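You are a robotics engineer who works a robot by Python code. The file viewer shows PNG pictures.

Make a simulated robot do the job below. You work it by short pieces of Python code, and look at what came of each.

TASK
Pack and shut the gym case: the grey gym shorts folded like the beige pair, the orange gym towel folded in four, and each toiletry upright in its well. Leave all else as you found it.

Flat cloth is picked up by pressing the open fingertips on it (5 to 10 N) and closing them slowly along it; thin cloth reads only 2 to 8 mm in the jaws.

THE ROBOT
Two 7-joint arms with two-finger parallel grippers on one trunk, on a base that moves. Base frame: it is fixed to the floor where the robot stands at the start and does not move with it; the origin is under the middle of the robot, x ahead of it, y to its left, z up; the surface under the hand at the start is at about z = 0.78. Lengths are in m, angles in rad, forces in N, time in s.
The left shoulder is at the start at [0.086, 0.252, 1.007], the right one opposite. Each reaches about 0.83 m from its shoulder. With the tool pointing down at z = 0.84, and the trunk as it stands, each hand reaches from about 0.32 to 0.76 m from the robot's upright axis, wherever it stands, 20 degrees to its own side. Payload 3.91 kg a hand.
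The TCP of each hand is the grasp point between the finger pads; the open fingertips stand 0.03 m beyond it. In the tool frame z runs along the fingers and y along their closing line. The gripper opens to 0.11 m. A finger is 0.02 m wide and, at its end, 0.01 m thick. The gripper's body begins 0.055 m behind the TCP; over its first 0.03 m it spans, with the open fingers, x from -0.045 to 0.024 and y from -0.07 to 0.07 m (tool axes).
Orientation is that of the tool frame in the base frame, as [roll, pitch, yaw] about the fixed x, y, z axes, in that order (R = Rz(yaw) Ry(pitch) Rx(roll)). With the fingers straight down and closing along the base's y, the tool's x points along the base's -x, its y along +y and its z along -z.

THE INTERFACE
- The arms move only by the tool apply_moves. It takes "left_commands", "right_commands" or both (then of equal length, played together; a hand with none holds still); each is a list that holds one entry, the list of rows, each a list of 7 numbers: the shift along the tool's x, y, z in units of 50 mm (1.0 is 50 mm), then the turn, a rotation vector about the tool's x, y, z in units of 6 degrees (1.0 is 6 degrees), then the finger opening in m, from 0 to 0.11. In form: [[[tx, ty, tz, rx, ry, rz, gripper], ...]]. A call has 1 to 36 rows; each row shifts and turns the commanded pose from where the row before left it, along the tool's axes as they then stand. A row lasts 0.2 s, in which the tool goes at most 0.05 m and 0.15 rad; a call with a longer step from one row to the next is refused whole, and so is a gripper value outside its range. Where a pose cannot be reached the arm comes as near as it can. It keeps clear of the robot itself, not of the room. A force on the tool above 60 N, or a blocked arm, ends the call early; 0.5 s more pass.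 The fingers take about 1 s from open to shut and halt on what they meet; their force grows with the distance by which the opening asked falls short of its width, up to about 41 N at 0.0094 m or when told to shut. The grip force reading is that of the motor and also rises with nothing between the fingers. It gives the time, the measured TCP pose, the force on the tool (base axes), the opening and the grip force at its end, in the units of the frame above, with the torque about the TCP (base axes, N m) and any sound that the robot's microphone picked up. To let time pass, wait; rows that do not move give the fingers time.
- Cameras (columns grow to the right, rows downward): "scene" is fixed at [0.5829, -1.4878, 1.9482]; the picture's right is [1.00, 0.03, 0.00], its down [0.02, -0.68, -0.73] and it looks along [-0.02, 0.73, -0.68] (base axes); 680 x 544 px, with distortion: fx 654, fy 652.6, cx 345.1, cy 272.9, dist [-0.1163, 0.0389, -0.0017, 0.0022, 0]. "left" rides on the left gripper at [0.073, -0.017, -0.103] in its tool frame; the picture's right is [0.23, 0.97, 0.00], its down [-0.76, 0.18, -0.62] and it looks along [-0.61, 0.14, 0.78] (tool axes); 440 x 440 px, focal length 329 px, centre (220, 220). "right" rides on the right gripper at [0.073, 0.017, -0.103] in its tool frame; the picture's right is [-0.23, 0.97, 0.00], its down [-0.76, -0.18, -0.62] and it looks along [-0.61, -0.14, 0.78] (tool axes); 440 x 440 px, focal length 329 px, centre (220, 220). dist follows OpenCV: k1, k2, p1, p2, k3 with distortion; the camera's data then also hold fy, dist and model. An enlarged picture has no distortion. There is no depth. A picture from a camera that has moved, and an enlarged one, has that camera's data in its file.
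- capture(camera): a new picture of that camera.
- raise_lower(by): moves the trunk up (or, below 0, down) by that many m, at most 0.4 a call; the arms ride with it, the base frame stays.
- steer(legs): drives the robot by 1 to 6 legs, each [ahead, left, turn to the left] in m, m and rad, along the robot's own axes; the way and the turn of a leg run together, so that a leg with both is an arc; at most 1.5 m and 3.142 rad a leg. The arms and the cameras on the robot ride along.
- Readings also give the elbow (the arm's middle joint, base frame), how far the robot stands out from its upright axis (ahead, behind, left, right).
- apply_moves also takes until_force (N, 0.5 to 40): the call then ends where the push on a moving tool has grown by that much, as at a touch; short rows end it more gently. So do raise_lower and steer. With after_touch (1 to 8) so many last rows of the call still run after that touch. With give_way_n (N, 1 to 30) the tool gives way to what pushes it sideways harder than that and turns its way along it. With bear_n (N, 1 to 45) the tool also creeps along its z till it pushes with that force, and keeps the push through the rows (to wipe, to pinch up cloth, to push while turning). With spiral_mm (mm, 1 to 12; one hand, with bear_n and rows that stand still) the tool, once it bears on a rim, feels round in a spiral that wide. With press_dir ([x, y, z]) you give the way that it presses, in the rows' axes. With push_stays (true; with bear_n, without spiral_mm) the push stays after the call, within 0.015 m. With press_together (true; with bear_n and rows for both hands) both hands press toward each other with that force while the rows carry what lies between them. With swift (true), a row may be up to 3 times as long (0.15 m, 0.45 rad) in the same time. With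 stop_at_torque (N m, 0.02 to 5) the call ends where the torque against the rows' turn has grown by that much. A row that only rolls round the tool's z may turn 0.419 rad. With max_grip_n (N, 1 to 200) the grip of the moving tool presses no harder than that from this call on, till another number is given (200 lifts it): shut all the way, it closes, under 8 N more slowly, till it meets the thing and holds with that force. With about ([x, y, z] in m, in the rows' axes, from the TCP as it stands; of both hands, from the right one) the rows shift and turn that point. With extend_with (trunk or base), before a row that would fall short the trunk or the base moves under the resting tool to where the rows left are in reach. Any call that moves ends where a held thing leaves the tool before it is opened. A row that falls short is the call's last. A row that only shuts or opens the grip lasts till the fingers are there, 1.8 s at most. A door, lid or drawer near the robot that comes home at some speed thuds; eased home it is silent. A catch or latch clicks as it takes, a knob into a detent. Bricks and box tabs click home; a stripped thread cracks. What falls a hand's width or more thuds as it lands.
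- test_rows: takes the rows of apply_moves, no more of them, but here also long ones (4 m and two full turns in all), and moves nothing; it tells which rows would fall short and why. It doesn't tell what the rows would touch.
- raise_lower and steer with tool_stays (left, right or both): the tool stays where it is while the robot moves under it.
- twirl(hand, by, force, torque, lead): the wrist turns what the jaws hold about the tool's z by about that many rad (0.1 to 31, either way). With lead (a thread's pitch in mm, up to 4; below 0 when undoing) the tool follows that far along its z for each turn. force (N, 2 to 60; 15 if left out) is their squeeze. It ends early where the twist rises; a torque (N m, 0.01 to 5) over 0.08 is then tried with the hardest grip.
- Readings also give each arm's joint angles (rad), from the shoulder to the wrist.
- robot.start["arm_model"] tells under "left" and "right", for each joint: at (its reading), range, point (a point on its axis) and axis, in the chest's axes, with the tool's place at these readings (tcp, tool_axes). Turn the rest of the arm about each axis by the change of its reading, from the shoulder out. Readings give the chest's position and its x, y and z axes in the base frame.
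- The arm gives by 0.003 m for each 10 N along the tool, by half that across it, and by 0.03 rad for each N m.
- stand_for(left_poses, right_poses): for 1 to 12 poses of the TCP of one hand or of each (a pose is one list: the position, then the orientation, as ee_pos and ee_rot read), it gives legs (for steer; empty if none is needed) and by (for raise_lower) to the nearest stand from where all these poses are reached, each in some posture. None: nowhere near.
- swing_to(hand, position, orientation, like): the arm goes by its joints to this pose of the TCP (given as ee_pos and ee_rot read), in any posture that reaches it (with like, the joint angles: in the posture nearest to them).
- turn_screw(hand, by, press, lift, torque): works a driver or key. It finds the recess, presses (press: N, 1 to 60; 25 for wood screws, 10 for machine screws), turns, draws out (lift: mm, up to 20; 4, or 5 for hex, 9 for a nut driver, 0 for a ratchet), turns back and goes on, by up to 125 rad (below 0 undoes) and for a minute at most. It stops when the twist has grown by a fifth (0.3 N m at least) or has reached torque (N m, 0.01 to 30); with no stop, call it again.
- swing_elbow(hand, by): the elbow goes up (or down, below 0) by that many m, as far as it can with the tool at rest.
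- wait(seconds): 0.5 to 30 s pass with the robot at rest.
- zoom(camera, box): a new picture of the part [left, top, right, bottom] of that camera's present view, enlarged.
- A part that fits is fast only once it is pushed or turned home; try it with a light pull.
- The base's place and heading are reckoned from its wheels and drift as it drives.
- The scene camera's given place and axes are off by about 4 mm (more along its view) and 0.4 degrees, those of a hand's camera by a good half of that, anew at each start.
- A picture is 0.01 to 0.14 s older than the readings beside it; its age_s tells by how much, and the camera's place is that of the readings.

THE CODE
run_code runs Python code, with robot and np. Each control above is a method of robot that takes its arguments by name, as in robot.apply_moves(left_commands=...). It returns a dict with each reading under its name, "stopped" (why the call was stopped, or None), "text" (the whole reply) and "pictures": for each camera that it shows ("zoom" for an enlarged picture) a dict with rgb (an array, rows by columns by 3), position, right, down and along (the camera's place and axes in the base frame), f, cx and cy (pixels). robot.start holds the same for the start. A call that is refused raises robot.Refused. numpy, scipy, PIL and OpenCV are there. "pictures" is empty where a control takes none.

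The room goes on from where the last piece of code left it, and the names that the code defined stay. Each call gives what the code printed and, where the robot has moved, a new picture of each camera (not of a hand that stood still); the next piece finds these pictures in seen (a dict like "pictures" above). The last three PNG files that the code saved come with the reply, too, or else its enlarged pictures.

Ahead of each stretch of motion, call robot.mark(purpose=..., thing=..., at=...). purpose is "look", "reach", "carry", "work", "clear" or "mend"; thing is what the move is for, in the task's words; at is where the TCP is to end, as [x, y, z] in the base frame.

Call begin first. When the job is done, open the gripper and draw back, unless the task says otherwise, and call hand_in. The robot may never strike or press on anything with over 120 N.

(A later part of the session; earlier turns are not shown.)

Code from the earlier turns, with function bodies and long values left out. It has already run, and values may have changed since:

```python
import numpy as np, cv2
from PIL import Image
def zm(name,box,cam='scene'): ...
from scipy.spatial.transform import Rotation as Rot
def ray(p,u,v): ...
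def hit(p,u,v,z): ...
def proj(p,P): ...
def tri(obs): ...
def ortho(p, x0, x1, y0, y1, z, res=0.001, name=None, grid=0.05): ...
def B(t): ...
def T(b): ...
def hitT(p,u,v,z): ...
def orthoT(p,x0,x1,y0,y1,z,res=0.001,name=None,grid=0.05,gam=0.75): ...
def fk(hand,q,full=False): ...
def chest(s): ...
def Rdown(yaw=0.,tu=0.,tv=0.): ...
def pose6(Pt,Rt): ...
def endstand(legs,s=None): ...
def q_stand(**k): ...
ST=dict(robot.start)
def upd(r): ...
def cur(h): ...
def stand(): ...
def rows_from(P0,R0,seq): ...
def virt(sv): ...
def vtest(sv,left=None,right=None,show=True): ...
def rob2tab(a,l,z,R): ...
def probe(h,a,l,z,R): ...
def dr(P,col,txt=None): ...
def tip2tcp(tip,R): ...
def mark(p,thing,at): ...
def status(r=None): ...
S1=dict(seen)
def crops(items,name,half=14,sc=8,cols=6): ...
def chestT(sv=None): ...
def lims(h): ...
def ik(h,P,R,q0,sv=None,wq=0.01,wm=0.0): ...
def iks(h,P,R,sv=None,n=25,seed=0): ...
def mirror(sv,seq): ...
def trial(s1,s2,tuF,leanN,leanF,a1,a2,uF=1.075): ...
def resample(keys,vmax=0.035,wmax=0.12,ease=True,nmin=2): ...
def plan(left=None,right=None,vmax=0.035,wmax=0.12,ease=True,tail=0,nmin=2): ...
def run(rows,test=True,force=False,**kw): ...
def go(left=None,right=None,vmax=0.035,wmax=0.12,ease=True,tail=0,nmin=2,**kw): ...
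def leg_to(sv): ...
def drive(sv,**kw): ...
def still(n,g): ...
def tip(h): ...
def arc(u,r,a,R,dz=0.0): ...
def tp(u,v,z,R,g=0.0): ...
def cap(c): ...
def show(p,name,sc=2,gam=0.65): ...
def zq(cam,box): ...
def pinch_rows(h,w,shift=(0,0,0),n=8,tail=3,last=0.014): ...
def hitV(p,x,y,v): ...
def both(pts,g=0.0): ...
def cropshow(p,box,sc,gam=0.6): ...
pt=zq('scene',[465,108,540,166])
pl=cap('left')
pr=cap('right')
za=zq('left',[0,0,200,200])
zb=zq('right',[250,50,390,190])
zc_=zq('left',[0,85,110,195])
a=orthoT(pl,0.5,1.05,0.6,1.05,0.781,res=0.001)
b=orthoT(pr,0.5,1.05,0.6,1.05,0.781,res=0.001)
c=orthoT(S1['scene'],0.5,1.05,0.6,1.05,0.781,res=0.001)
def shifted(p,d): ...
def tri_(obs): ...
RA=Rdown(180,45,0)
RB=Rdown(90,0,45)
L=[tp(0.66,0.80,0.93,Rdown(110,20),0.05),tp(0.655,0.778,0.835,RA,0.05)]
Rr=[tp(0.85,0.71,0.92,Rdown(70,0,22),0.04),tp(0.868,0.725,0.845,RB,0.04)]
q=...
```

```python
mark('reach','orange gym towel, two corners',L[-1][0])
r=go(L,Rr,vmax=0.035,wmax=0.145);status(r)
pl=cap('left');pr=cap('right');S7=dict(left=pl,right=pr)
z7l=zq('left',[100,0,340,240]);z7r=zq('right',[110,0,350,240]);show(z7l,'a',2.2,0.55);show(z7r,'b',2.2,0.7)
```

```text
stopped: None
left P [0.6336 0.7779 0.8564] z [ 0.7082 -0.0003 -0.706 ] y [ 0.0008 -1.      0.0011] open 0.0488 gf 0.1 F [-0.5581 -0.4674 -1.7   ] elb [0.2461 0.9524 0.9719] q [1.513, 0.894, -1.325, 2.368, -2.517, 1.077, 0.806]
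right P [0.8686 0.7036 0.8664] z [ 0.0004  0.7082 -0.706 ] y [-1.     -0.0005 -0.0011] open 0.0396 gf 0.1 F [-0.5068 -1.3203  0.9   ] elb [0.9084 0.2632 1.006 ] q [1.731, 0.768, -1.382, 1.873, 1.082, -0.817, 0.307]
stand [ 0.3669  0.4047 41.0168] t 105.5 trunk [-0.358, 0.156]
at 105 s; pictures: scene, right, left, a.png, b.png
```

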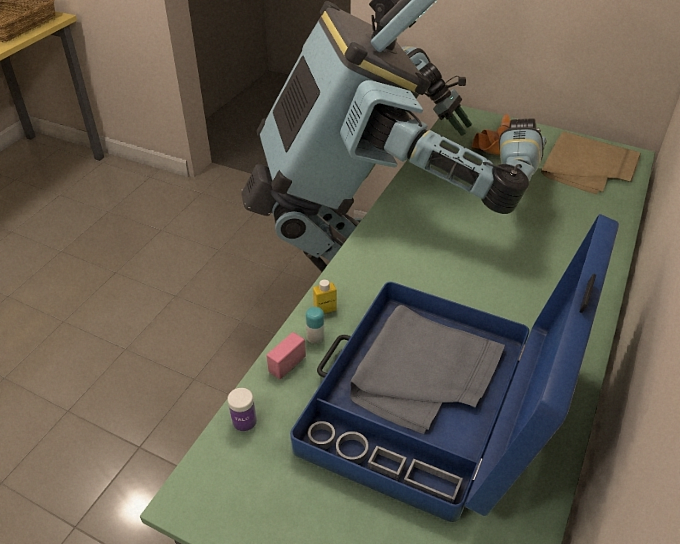

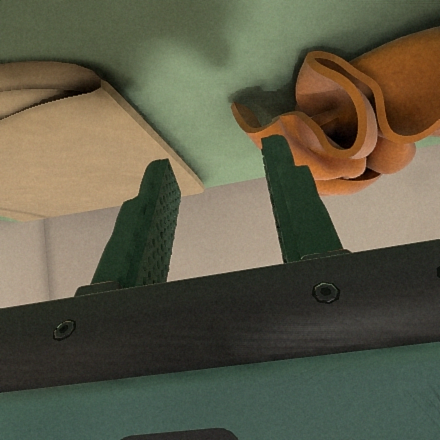

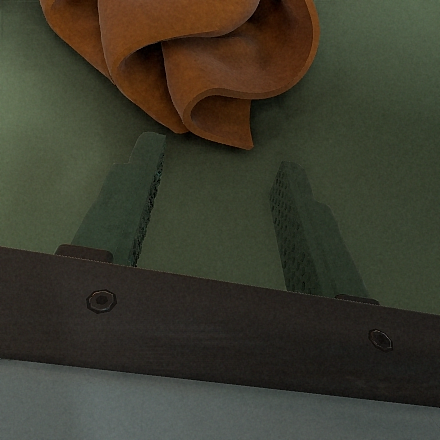

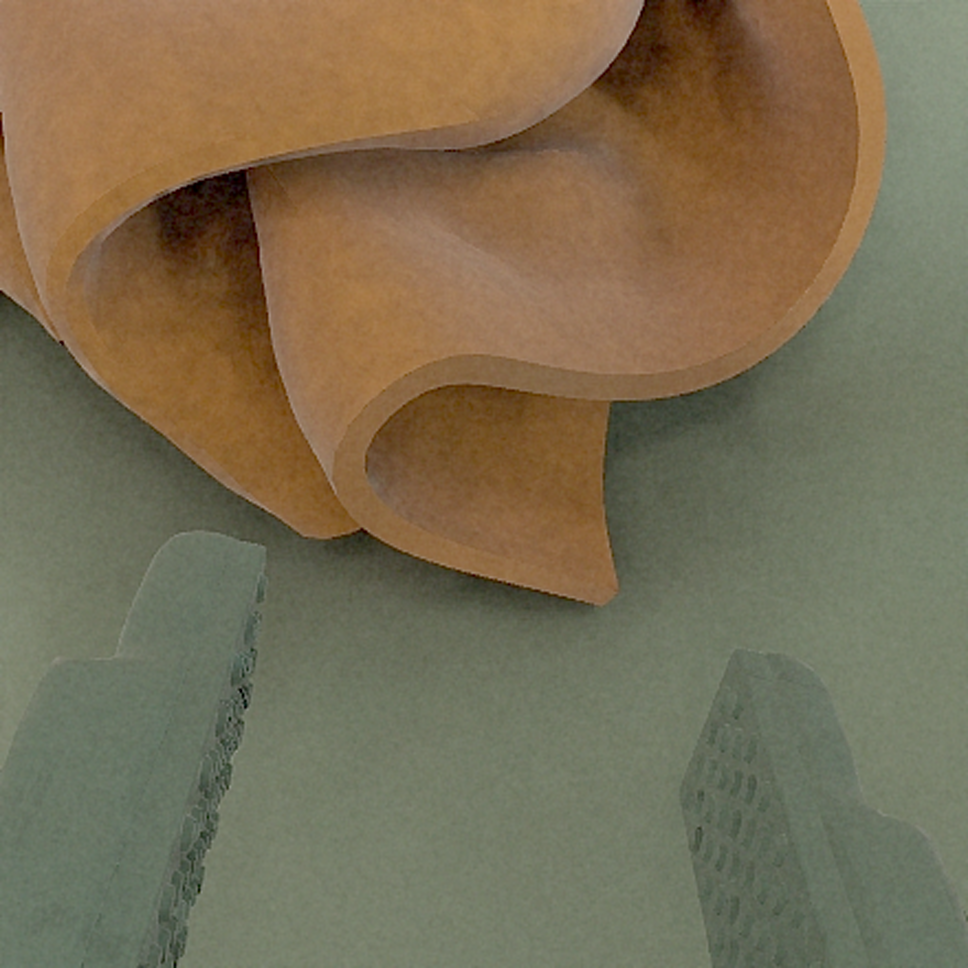

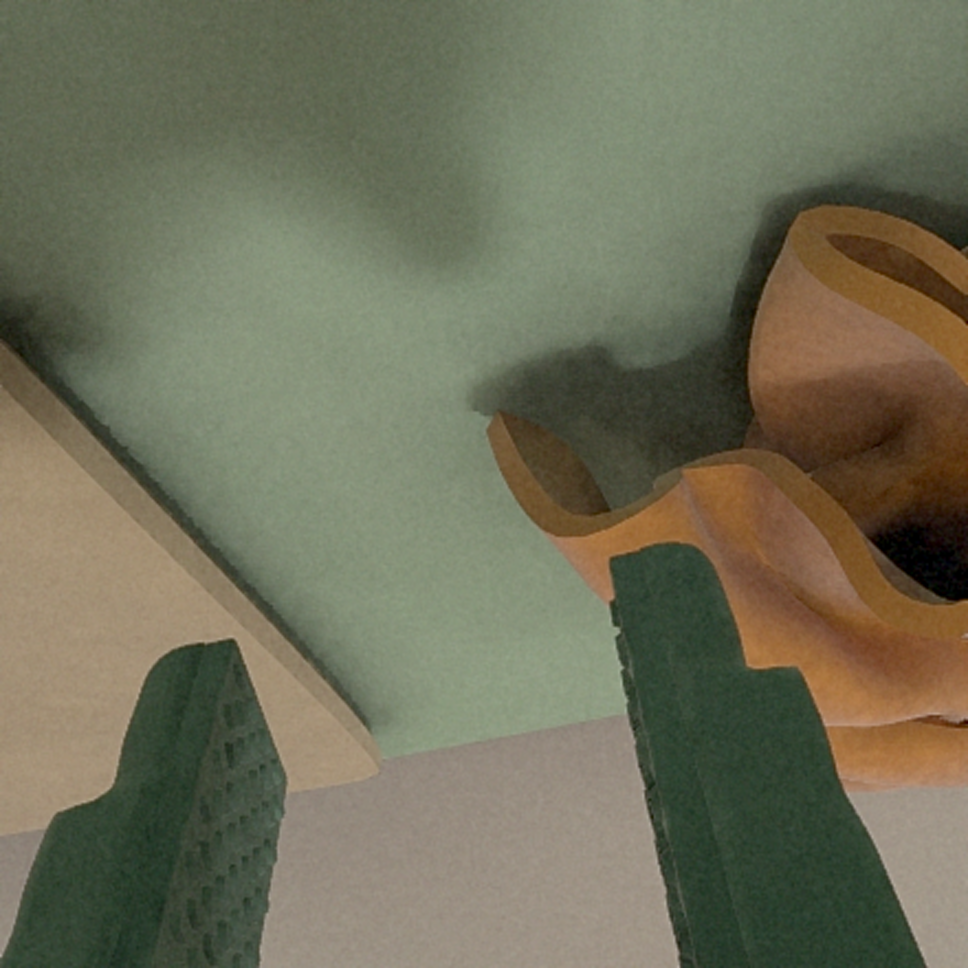

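```python
print('A',tri_([(z7l,608,598,2.2),(za,720,62,2.3)]))
print('A U-bend',tri_([(z7l,345,470,2.2),(za,882,325,2.3)]))
for z in [0.783,0.79]: print('A on plane',hitT(z7l,608/2.2,598/2.2,z),'short edge',hitT(z7l,608/2.2,402/2.2,z))
pts=shifted(pt,[-0.018,0.023,0])
print('V',tri_([(z7r,800,215,2.2),(zb,162,372,2.3)]))
print('kink',tri_([(z7r,683,470,2.2),(zc_,360,603,2.3)]), tri_([(z7r,683,470,2.2),(pts,840,688,1.7)]))
print('crest',tri_([(z7r,555,535,2.2),(zb,107,775,2.3)]),tri_([(z7r,555,535,2.2),(zc_,60,665,2.3)]))
print('B',tri_([(z7r,494,415,2.2),(pts,967,775,1.7)]))
for z in [0.785,0.795,0.805,0.815]: print(hitT(z7r,494/2.2,415/2.2,z))
print('shadow tip',hitT(z7r,476/2.2,405/2.2,0.781))
print('V scene',tri_([(z7r,800,215,2.2),(pts,705,808,1.7)]))
```

```text
A (array([0.6838, 0.756 , 0.7894]), array([0.0001, 0.0001]))
A U-bend (array([0.6819, 0.7971, 0.8179]), array([0.0011, 0.0011]))
A on plane [0.6863 0.7547 0.783 ] short edge [0.7183 0.7596 0.783 ]
A on plane [0.6837 0.7562 0.79  ] short edge [0.7145 0.7609 0.79  ]
V (array([0.8173, 0.7514, 0.7879]), array([0.0024, 0.0024]))
kink (array([0.8352, 0.7789, 0.8078]), array([0.0019, 0.0019])) (array([0.8417, 0.7578, 0.8133]), array([0.0064, 0.0064]))
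crest (array([0.8557, 0.7733, 0.8149]), array([0.0014, 0.0014])) (array([0.856 , 0.765 , 0.8192]), array([0.0023, 0.0023]))
B (array([0.8661, 0.8223, 0.7642]), array([0.0061, 0.0061]))
[0.8612 0.791  0.785 ]
[0.8602 0.7705 0.795 ]
[0.8593 0.7499 0.805 ]
[0.8583 0.7294 0.815 ]
shadow tip [0.8641 0.7942 0.781 ]
V scene (array([0.8572, 0.5534, 0.9037]), array([0.0005, 0.0005]))
at 105 s; pictures: none, as the robot has not moved
```

```python
print('other layer tip',tri_([(z7l,315,538,2.2),(za,903,302,2.3)]))
print('upper edge',tri_([(z7l,470,358,2.2),(za,830,357,2.3)]))
print('fold root',tri_([(z7l,248,172,2.2),(za,800,553,2.3)]))
def finger_boxes(P,R,g):
    out=[]
    for s in(1,-1):
        out.append([P+R@np.array([x,s*y,z]) for x in(-0.01,0.01) for y in(g/2,g/2+0.01) for z in(0.0,0.03)])
    return out
def overlay(p,poses,name,sc=2.2,gam=0.6):
    im=cv2.resize(np.clip(255*(p['rgb']/255.)**gam,0,255).astype(np.uint8),None,fx=sc,fy=sc,interpolation=cv2.INTER_CUBIC)
    for (P,R,g),col in zip(poses,[(0,255,255),(255,0,255),(255,255,0)]):
        for bx in finger_boxes(np.asarray(P),R,g):
            uv=(proj(p,B(np.array(bx)))*sc).astype(int)
            for i in range(8):
                for j in range(i):
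                    if bin(i^j).count('1')==1: cv2.line(im,tuple(map(int,uv[i])),tuple(map(int,uv[j])),col,1)
    Image.fromarray(im).save(name+'.png')
gA=tp(0.705,0.7705,0.793,RA,0.044);gB=tp(0.855,0.800,0.793,RB,0.044)
overlay(z7l,[gA,(*cur('left'),0.049)],'a');overlay(z7r,[gB,(*cur('right'),0.04)],'b');overlay(za,[gA,gB],'c',2.3)
```

```text
other layer tip (array([0.685 , 0.8002, 0.7837]), array([0.0011, 0.0011]))
upper edge (array([0.6774, 0.7889, 0.8629]), array([0.0013, 0.0013]))
fold root (array([0.7126, 0.8145, 0.8266]), array([0.0013, 0.0013]))
at 105 s; pictures: a.png, b.png, c.png
```

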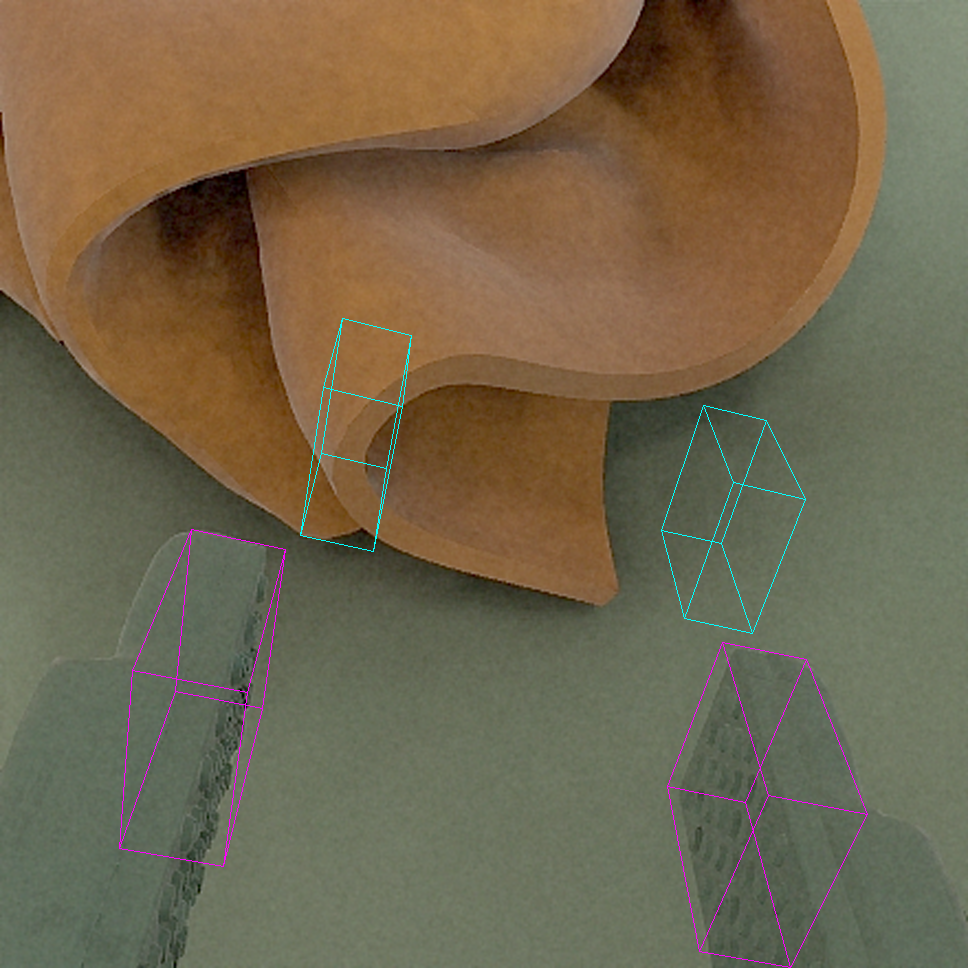

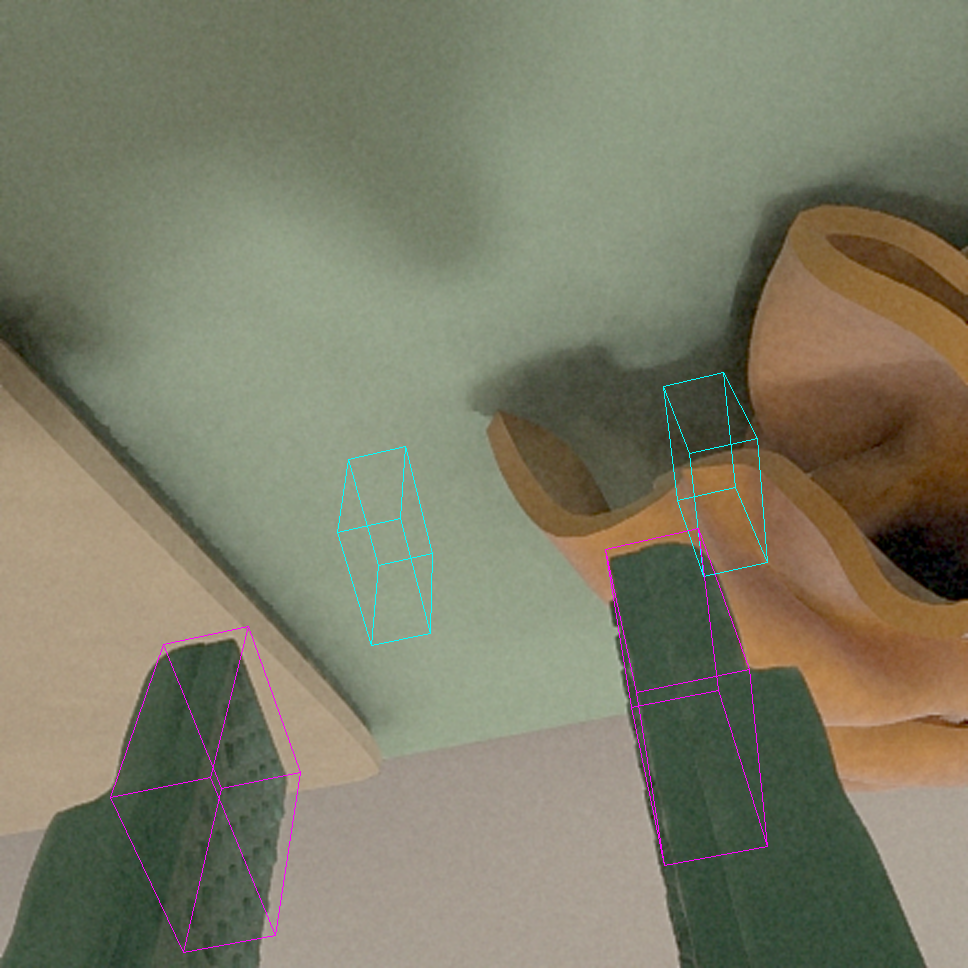

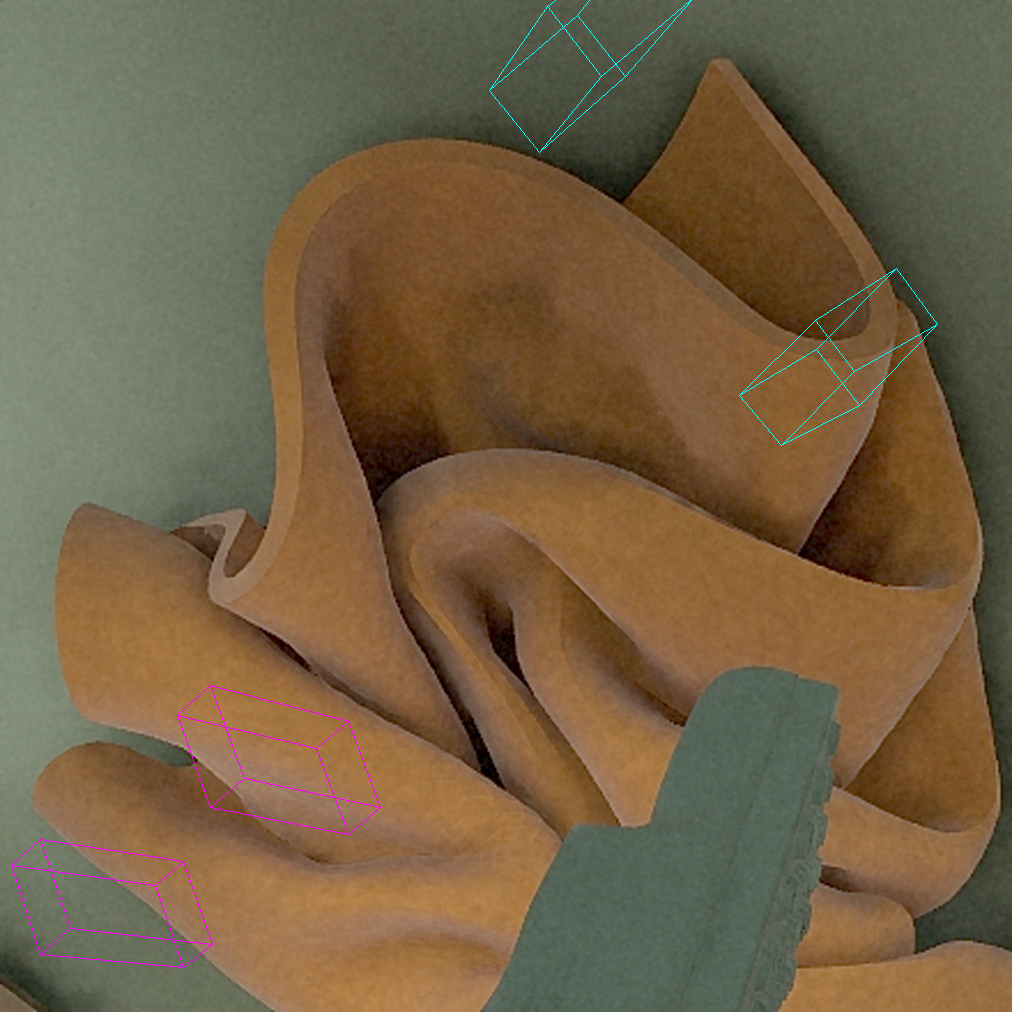

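```python
RA2=Rdown(180,56,0)
L=[tp(0.662,0.768,0.800,RA2,0.044),tp(0.675,0.767,0.7915,RA2,0.044),tp(0.702,0.767,0.7915,RA2,0.044)]
Rr=[tp(0.859,0.775,0.842,RB,0.044),tp(0.858,0.794,0.822,RB,0.044),tp(0.858,0.797,0.792,RB,0.044)]
mark('reach','orange gym towel, two corners',L[-1][0])
r=go(L,Rr,vmax=0.012);status(r)
show(zq('left',[100,0,340,240]),'a',2.2,0.55);show(zq('right',[110,0,350,240]),'b',2.2,0.7)
```

```text
stopped: None
left P [0.6773 0.7672 0.8085] z [ 0.8299  0.0005 -0.5578] y [ 0.0019 -1.      0.002 ] open 0.0459 gf 0.1 F [-0.6902 -0.4167 -0.9   ] elb [0.2431 0.9017 0.885 ] q [1.14, 0.738, -1.124, 2.204, -2.833, 0.904, 0.693]
right P [0.8583 0.7761 0.8138] z [ 0.0004  0.7096 -0.7046] y [-1.     -0.0005 -0.0011] open 0.0425 gf 0.0 F [-0.5268 -1.767   2.    ] elb [0.8884 0.3351 0.974 ] q [1.672, 0.531, -1.408, 1.595, 1.005, -0.752, 0.281]
stand [ 0.3669  0.4047 41.0168] t 108.0 trunk [-0.358, 0.156]
at 108 s; pictures: scene, right, left, a.png, b.png
```

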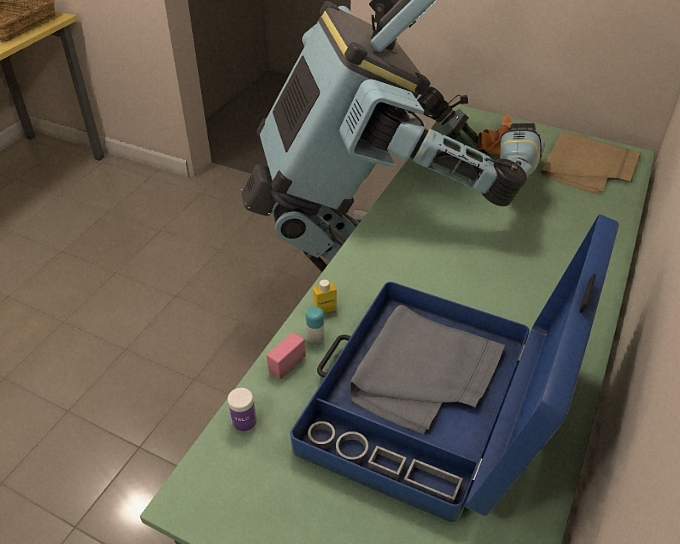

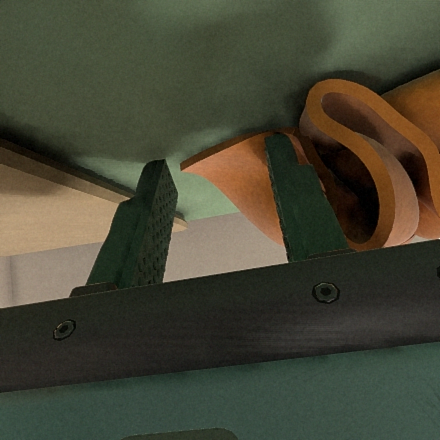

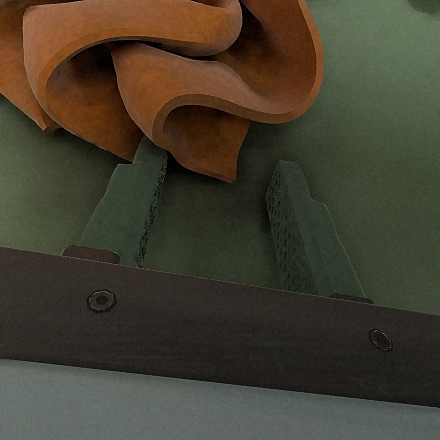

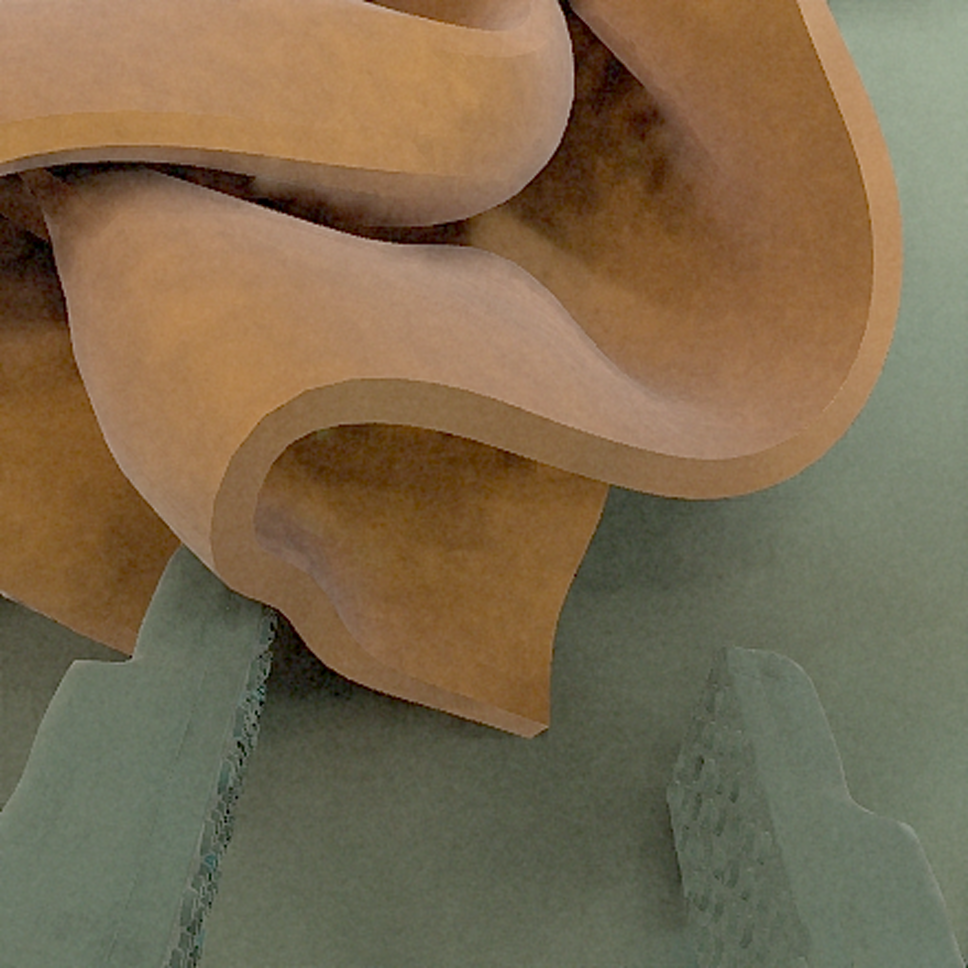

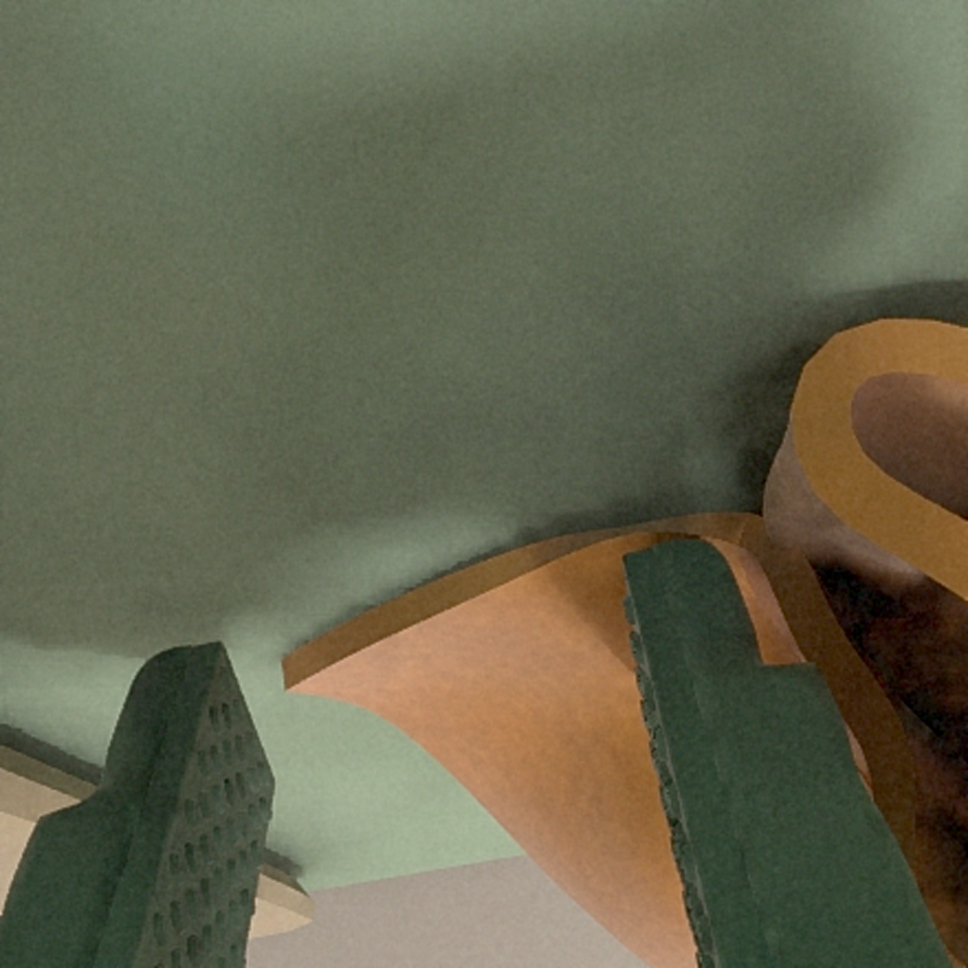

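```python
zl=zq('left',[100,0,340,240]);zr=zq('right',[110,0,350,240])
for n,(x,y,z) in dict(corner=(545,733,0.788),mid=(340,672,0.803),dent=(280,612,0.806),short=(605,490,0.784)).items(): print(n,hitT(zl,x/2.2,y/2.2,z))
for z in [0.785,0.79,0.795,0.80,0.805]: print(hitT(zr,285/2.2,675/2.2,z))
print(tip('left'),tip('right'))
```

```text
corner [0.6981 0.7594 0.788 ]
mid [0.6931 0.7839 0.803 ]
dent [0.6968 0.7909 0.806 ]
short [0.7351 0.7548 0.784 ]
[0.8804 0.8121 0.785 ]
[0.8765 0.7961 0.79  ]
[0.8726 0.7802 0.795 ]
[0.8687 0.7642 0.8   ]
[0.8648 0.7482 0.805 ]
[0.7022 0.7672 0.7918] [0.8583 0.7974 0.7927]
at 108 s; pictures: 310_zoom.png, 311_zoom.png
```

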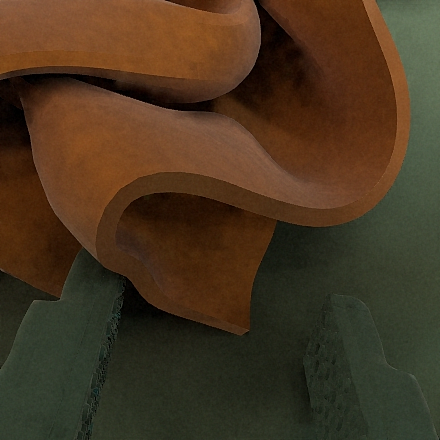

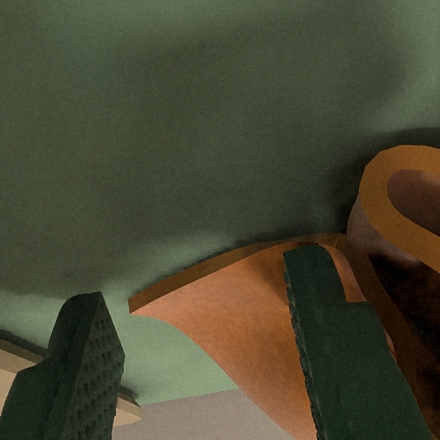

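```python
RA3=Rdown(180,48,0)
L=[tp(0.680,0.764,0.796,RA2,0.046),tp(0.682,0.757,0.817,Rdown(180,52),0.046),tp(0.714,0.755,0.816,RA3,0.046),tp(0.717,0.755,0.793,RA3,0.046)]
Pr,Rr_=cur('right')
Rr=[(Pr+[-0.002,0,-0.002],Rr_,0.038),(Pr+[-0.007,0,-0.002],Rr_,0.028),(Pr+[-0.014,0,-0.002],Rr_,0.014),(Pr+[-0.0145,0,-0.002],Rr_,0.014)]
rows=plan(L,Rr,vmax=0.009)
for x in rows['right']: x[6]=max(x[6],0.014)
mark('reach','orange gym towel, two corners',L[-1][0])
r=run(rows);status(r)
zl=zq('left',[100,0,340,240]);zr=zq('right',[110,0,350,240]);show(zl,'a',2.2,0.55);show(zr,'b',2.2,0.7)
```

```text
stopped: None
left P [0.695  0.7546 0.8155] z [ 0.7447 -0.0012 -0.6675] y [-0.005  -1.     -0.0037] open 0.0459 gf 0.1 F [-0.9542 -0.3154  4.5   ] elb [0.289  0.9048 0.89  ] q [1.257, 0.639, -1.148, 2.168, -2.679, 1.103, 0.648]
right P [0.8432 0.776  0.8121] z [ 0.0011  0.7068 -0.7074] y [-1.      0.0005 -0.0011] open 0.0133 gf 0.1 F [-0.5882 -1.1376  1.2   ] elb [0.8886 0.3376 0.973 ] q [1.676, 0.524, -1.428, 1.634, 0.96, -0.764, 0.346]
stand [ 0.3669  0.4047 41.0168] t 110.9 trunk [-0.358, 0.156]
at 111 s; pictures: scene, right, left, a.png, b.png
```

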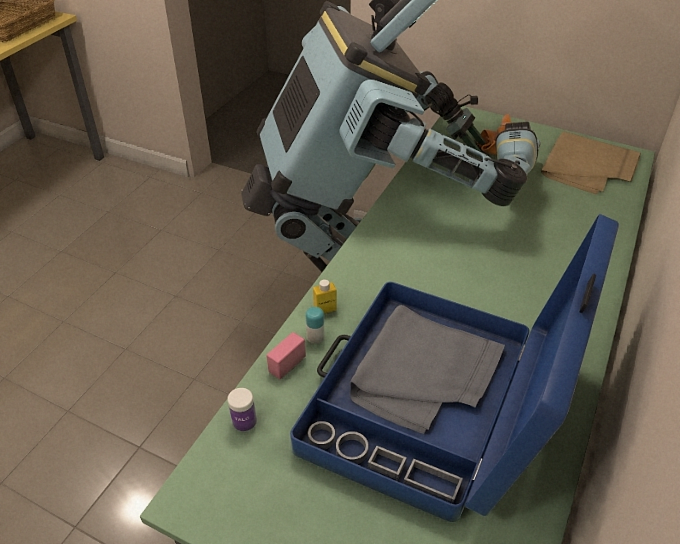

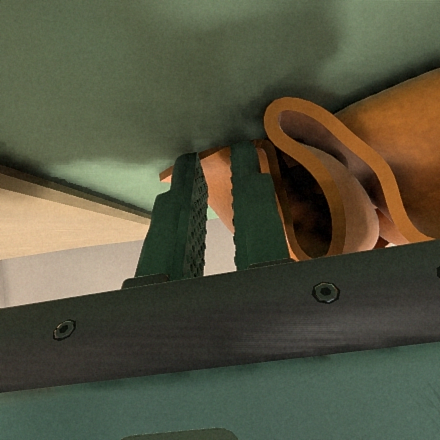

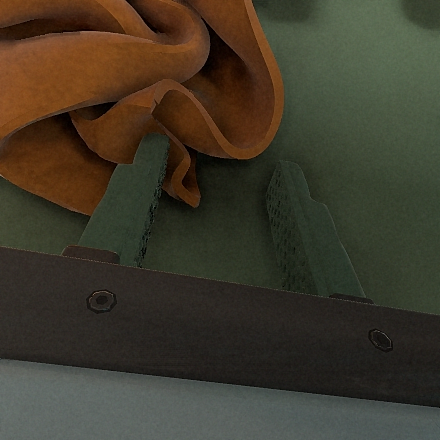

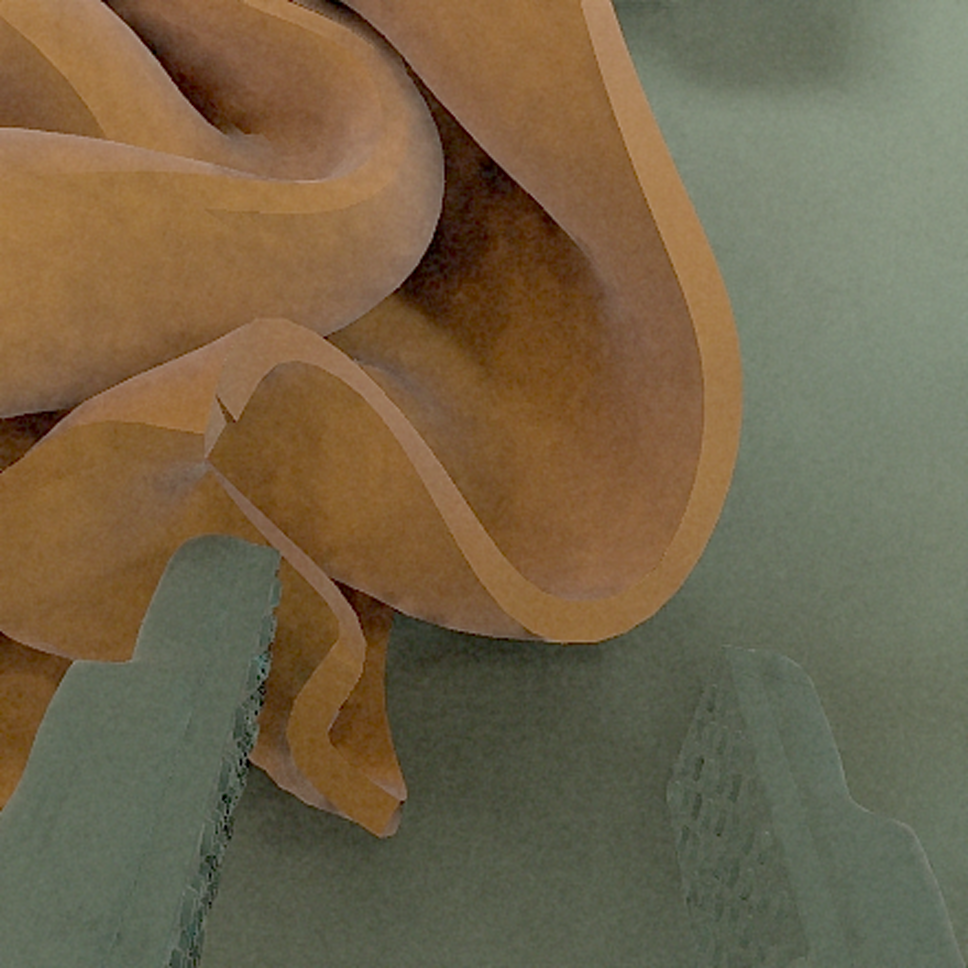

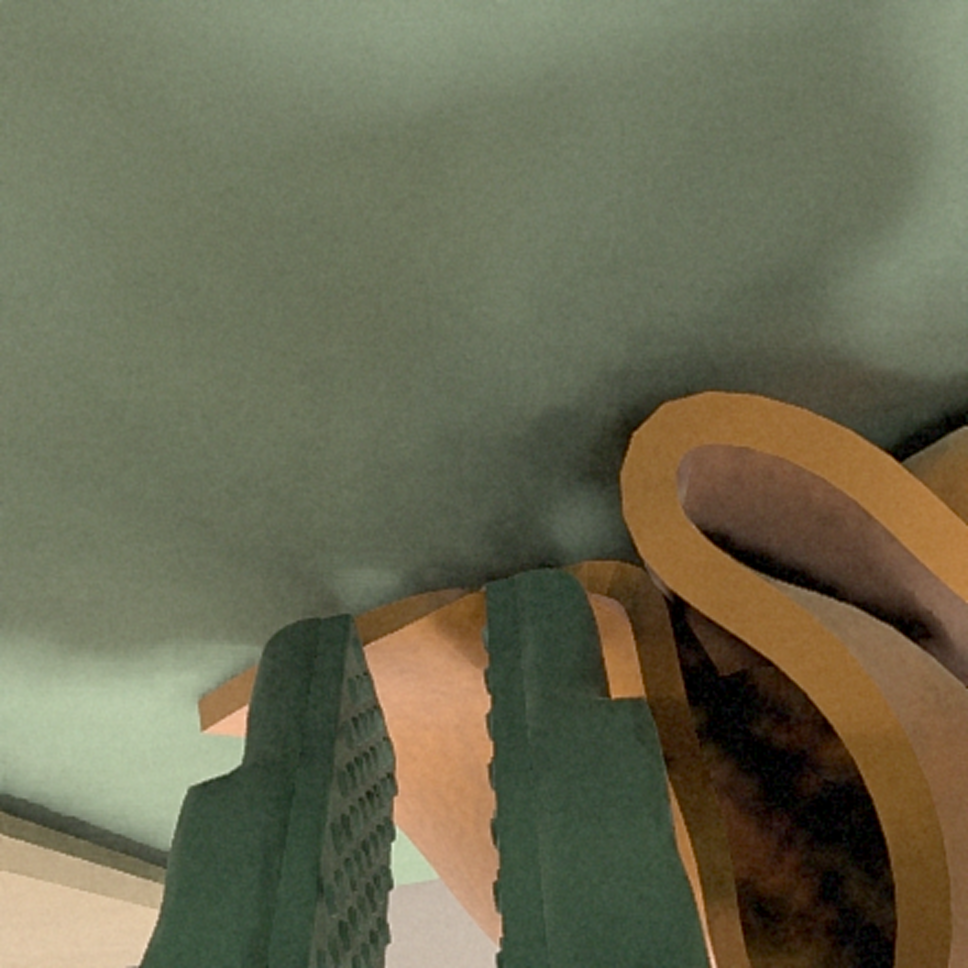

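```python
zr_old=dict(zr); zr_old['position']=np.array(zr['position'])+B([0.8583-0.8432,0.0001,0.8138-0.8121])
print('B',tri_([(zr_old,284,675,2.2),(zr,200,717,2.2)]))
print('bend',tri_([(zr_old,750,514,2.2),(zr,630,562,2.2)]))
for n,(x,y) in dict(Bbot=(200,700),Btop=(202,733),edge1=(370,610),edge2=(470,590),bend=(620,562),sh1=(400,835),sh2=(495,935)).items():
    print(n,[hitT(zr,x/2.2,y/2.2,z)[:2] for z in (0.782,0.786,0.79,0.80)])
print(T(zr['position']),tip('right'))
show(zq('scene',[465,108,540,166]),'c',1.4,0.55)
```

```text
B (array([0.8888, 0.8469, 0.7748]), array([0.0011, 0.0011]))
bend (array([0.8202, 0.8096, 0.7783]), array([0.0005, 0.0005]))
Bbot [array([0.879 , 0.8185]), array([0.8749, 0.8056]), array([0.8708, 0.7928]), array([0.8606, 0.7607])]
Btop [array([0.8844, 0.8343]), array([0.8799, 0.8203]), array([0.8754, 0.8062]), array([0.8642, 0.771 ])]
edge1 [array([0.8507, 0.7979]), array([0.8488, 0.7867]), array([0.8469, 0.7754]), array([0.8422, 0.7472])]
edge2 [array([0.8389, 0.7984]), array([0.8379, 0.7871]), array([0.8369, 0.7758]), array([0.8344, 0.7475])]
bend [array([0.8216, 0.7997]), array([0.822 , 0.7883]), array([0.8223, 0.7769]), array([0.8231, 0.7484])]
sh1 [array([0.8782, 0.9516]), array([0.8741, 0.9285]), array([0.8701, 0.9054]), array([0.8601, 0.8477])]
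sh2 [array([0.8963, 1.27  ]), array([0.8909, 1.2224]), array([0.8855, 1.1749]), array([0.872 , 1.0559])]
[0.8259 0.6515 0.834 ] [0.8432 0.7972 0.7909]
at 111 s; pictures: c.png
```

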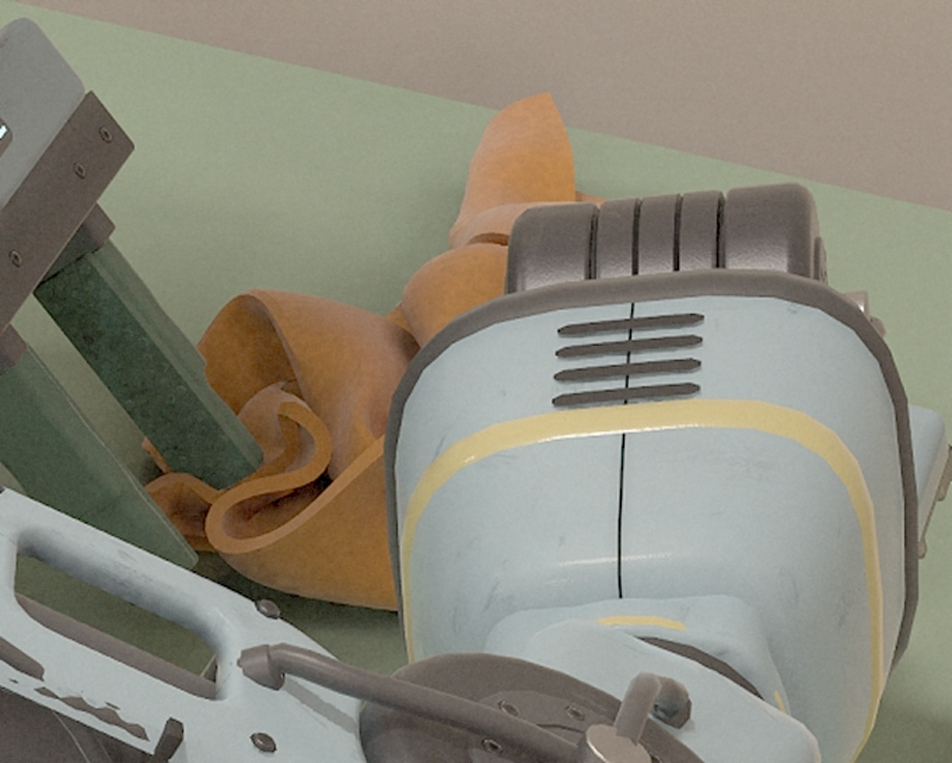

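```python
RB2=Rdown(90,0,32)
Pl,Rl=cur('left')
L=[(Pl+[0,0.004,0],Rl,0.038),(Pl+[0,0.010,0],Rl,0.026),(Pl+[0,0.016,0],Rl,0.014)]
Rr=[tp(0.866,0.803,0.815,Rdown(90,0,40),0.048),tp(0.869,0.828,0.818,RB2,0.048),tp(0.869,0.830,0.791,RB2,0.048)]
rows=plan(L,Rr,vmax=0.009)
for x in rows['left']: x[6]=max(x[6],0.014)
mark('reach','orange gym towel, two corners',Rr[-1][0])
r=run(rows);status(r)
zl=zq('left',[100,0,340,240]);zr=zq('right',[110,0,350,240]);show(zl,'a',2.2,0.55);show(zr,'b',2.2,0.7)
```

```text
stopped: None
left P [0.6949 0.7704 0.8155] z [ 0.7453 -0.0024 -0.6667] y [-0.0072 -1.     -0.0044] open 0.0122 gf 0.0 F [-1.2577 -2.0924  3.6   ] elb [0.2815 0.9091 0.896 ] q [1.264, 0.668, -1.136, 2.145, -2.641, 1.061, 0.616]
right P [0.8688 0.8145 0.8166] z [ 0.0027  0.5346 -0.8451] y [-1.      0.0002 -0.003 ] open 0.0481 gf 0.1 F [-0.6695 -0.9549  1.5   ] elb [0.8736 0.4053 1.004 ] q [1.808, 0.33, -1.464, 1.3, 1.23, -0.948, 0.134]
stand [ 0.3669  0.4047 41.0168] t 113.5 trunk [-0.358, 0.156]
at 114 s; pictures: scene, right, left, a.png, b.png
```

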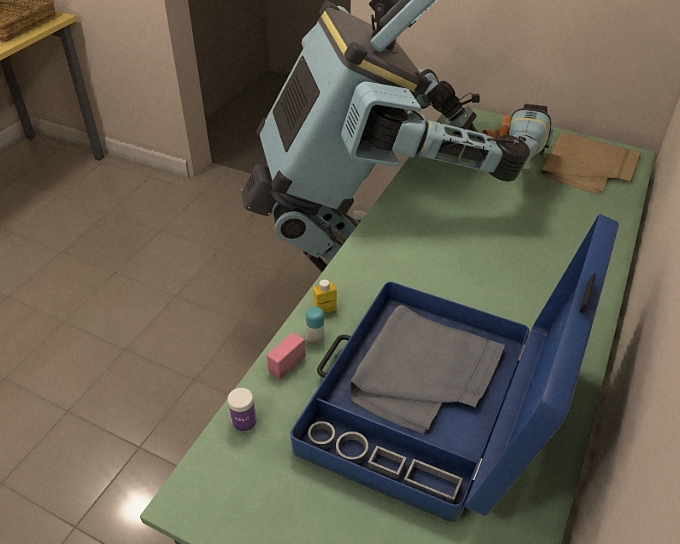

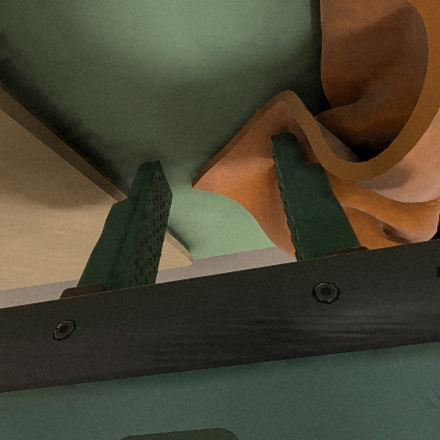

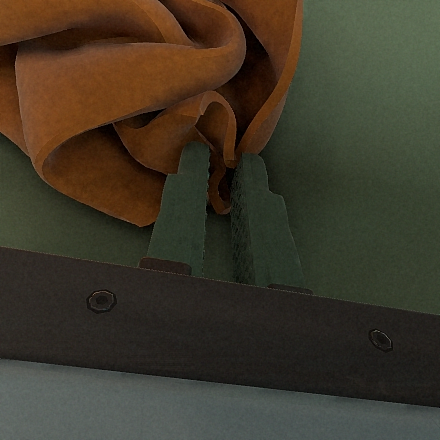

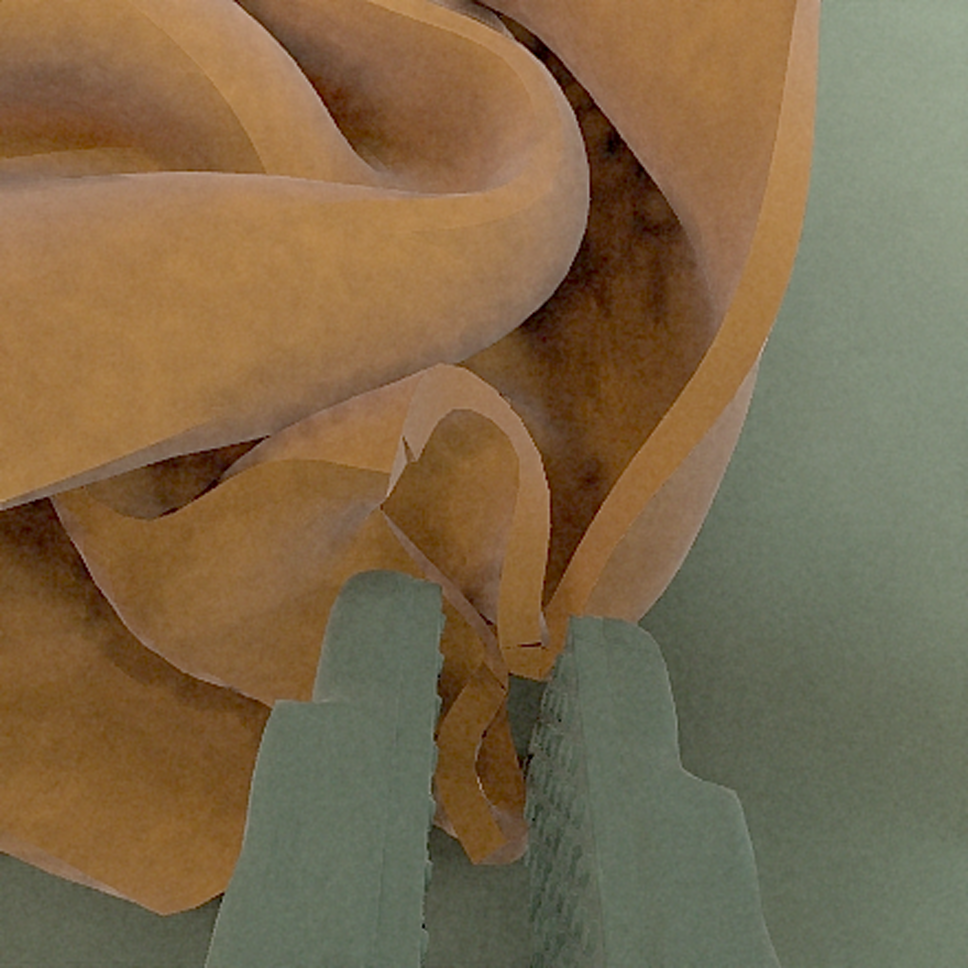

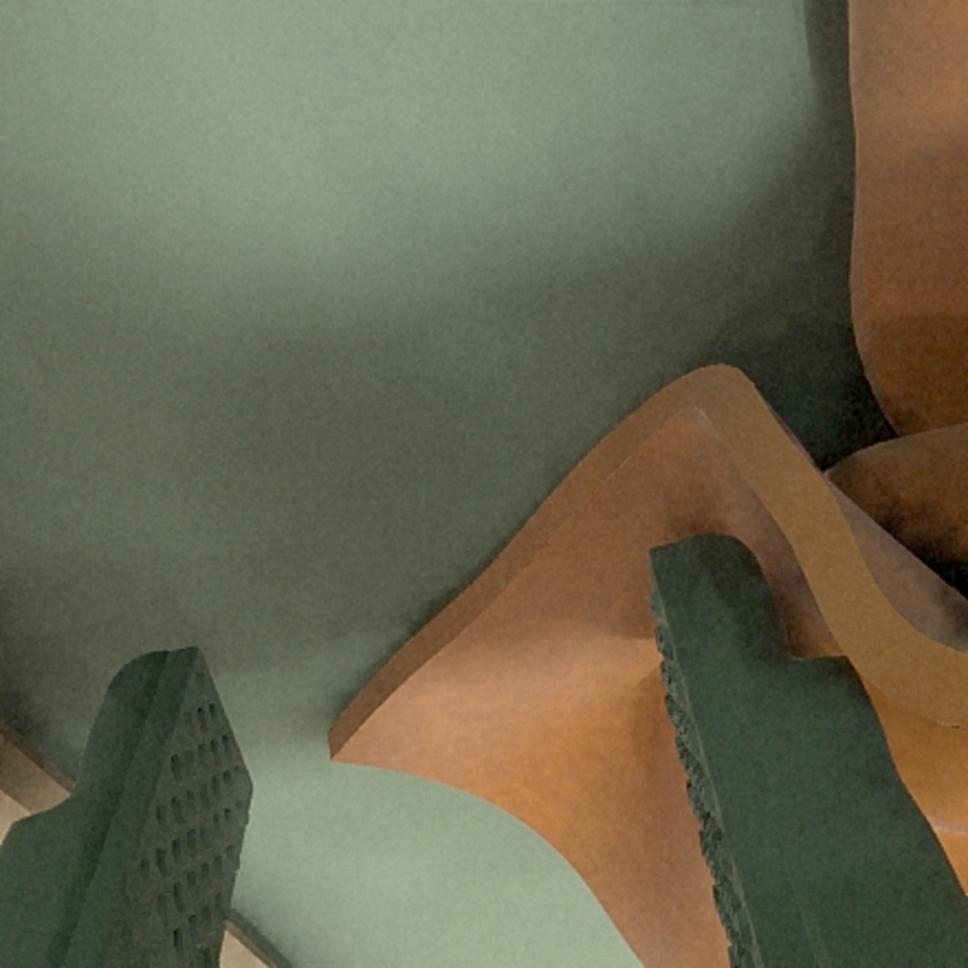

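```python
for n,(x,y) in dict(Bbot=(330,735),edge=(470,585),bend=(720,365),sh=(500,805)).items():
    print(n,[hitT(zr,x/2.2,y/2.2,z)[:2] for z in (0.781,0.785,0.79)])
print(tip('right'))
```

```text
Bbot [array([0.8901, 0.861 ]), array([0.8883, 0.8533]), array([0.886 , 0.8436])]
edge [array([0.8646, 0.831 ]), array([0.864 , 0.8247]), array([0.8632, 0.8168])]
bend [array([0.8357, 0.8031]), array([0.8365, 0.7981]), array([0.8374, 0.7919])]
sh [array([0.8715, 0.897 ]), array([0.8705, 0.8876]), array([0.8694, 0.8757])]
[0.8689 0.8305 0.7912]
at 114 s; pictures: none, as the robot has not moved
```

```python
Pr,Rr_=cur('right');N=tip('right')+Rr_[:,1]*(0.024+0.005)
def piv(dpsi,g,dz=0.0):
    R=Rot.from_euler('z',dpsi,degrees=True).as_matrix()@Rr_
    t=N-R[:,1]*(g/2+0.005)+[0,0,dz]; return (tip2tcp(t,R),R,g)
seq=[piv(a,g,-0.001) for a,g in [(4,0.054),(10,0.060),(16,0.064),(22,0.064),(28,0.064)]]
rows={'right':rows_from(Pr,Rr_,seq),'left':still(5,0.0)}
mark('reach','orange gym towel, two corners',seq[-1][0])
r=run(rows);status(r)
zl=zq('left',[100,0,340,240]);zr=zq('right',[110,0,350,240]);show(zl,'a',2.2,0.55);show(zr,'b',2.2,0.7)
```

```text
stopped: None
left P [0.6952 0.7716 0.8156] z [ 0.7453  0.0033 -0.6667] y [ 0.001  -1.     -0.0037] open 0.0063 gf 15.4 F [-0.6701  0.03    3.3   ] elb [0.2815 0.9091 0.896 ] q [1.26, 0.667, -1.133, 2.145, -2.646, 1.066, 0.623]
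right P [0.881  0.8336 0.8152] z [-0.2566  0.47   -0.8446] y [-0.8831 -0.4691  0.0073] open 0.0644 gf 0.0 F [-0.5781 -0.9142  1.3   ] elb [0.847  0.4483 1.0012] q [1.792, 0.176, -1.326, 0.876, 1.611, -1.096, -0.775]
stand [ 0.3669  0.4047 41.0168] t 115.5 trunk [-0.358, 0.156]
at 115 s; pictures: scene, right, left, a.png, b.png
```

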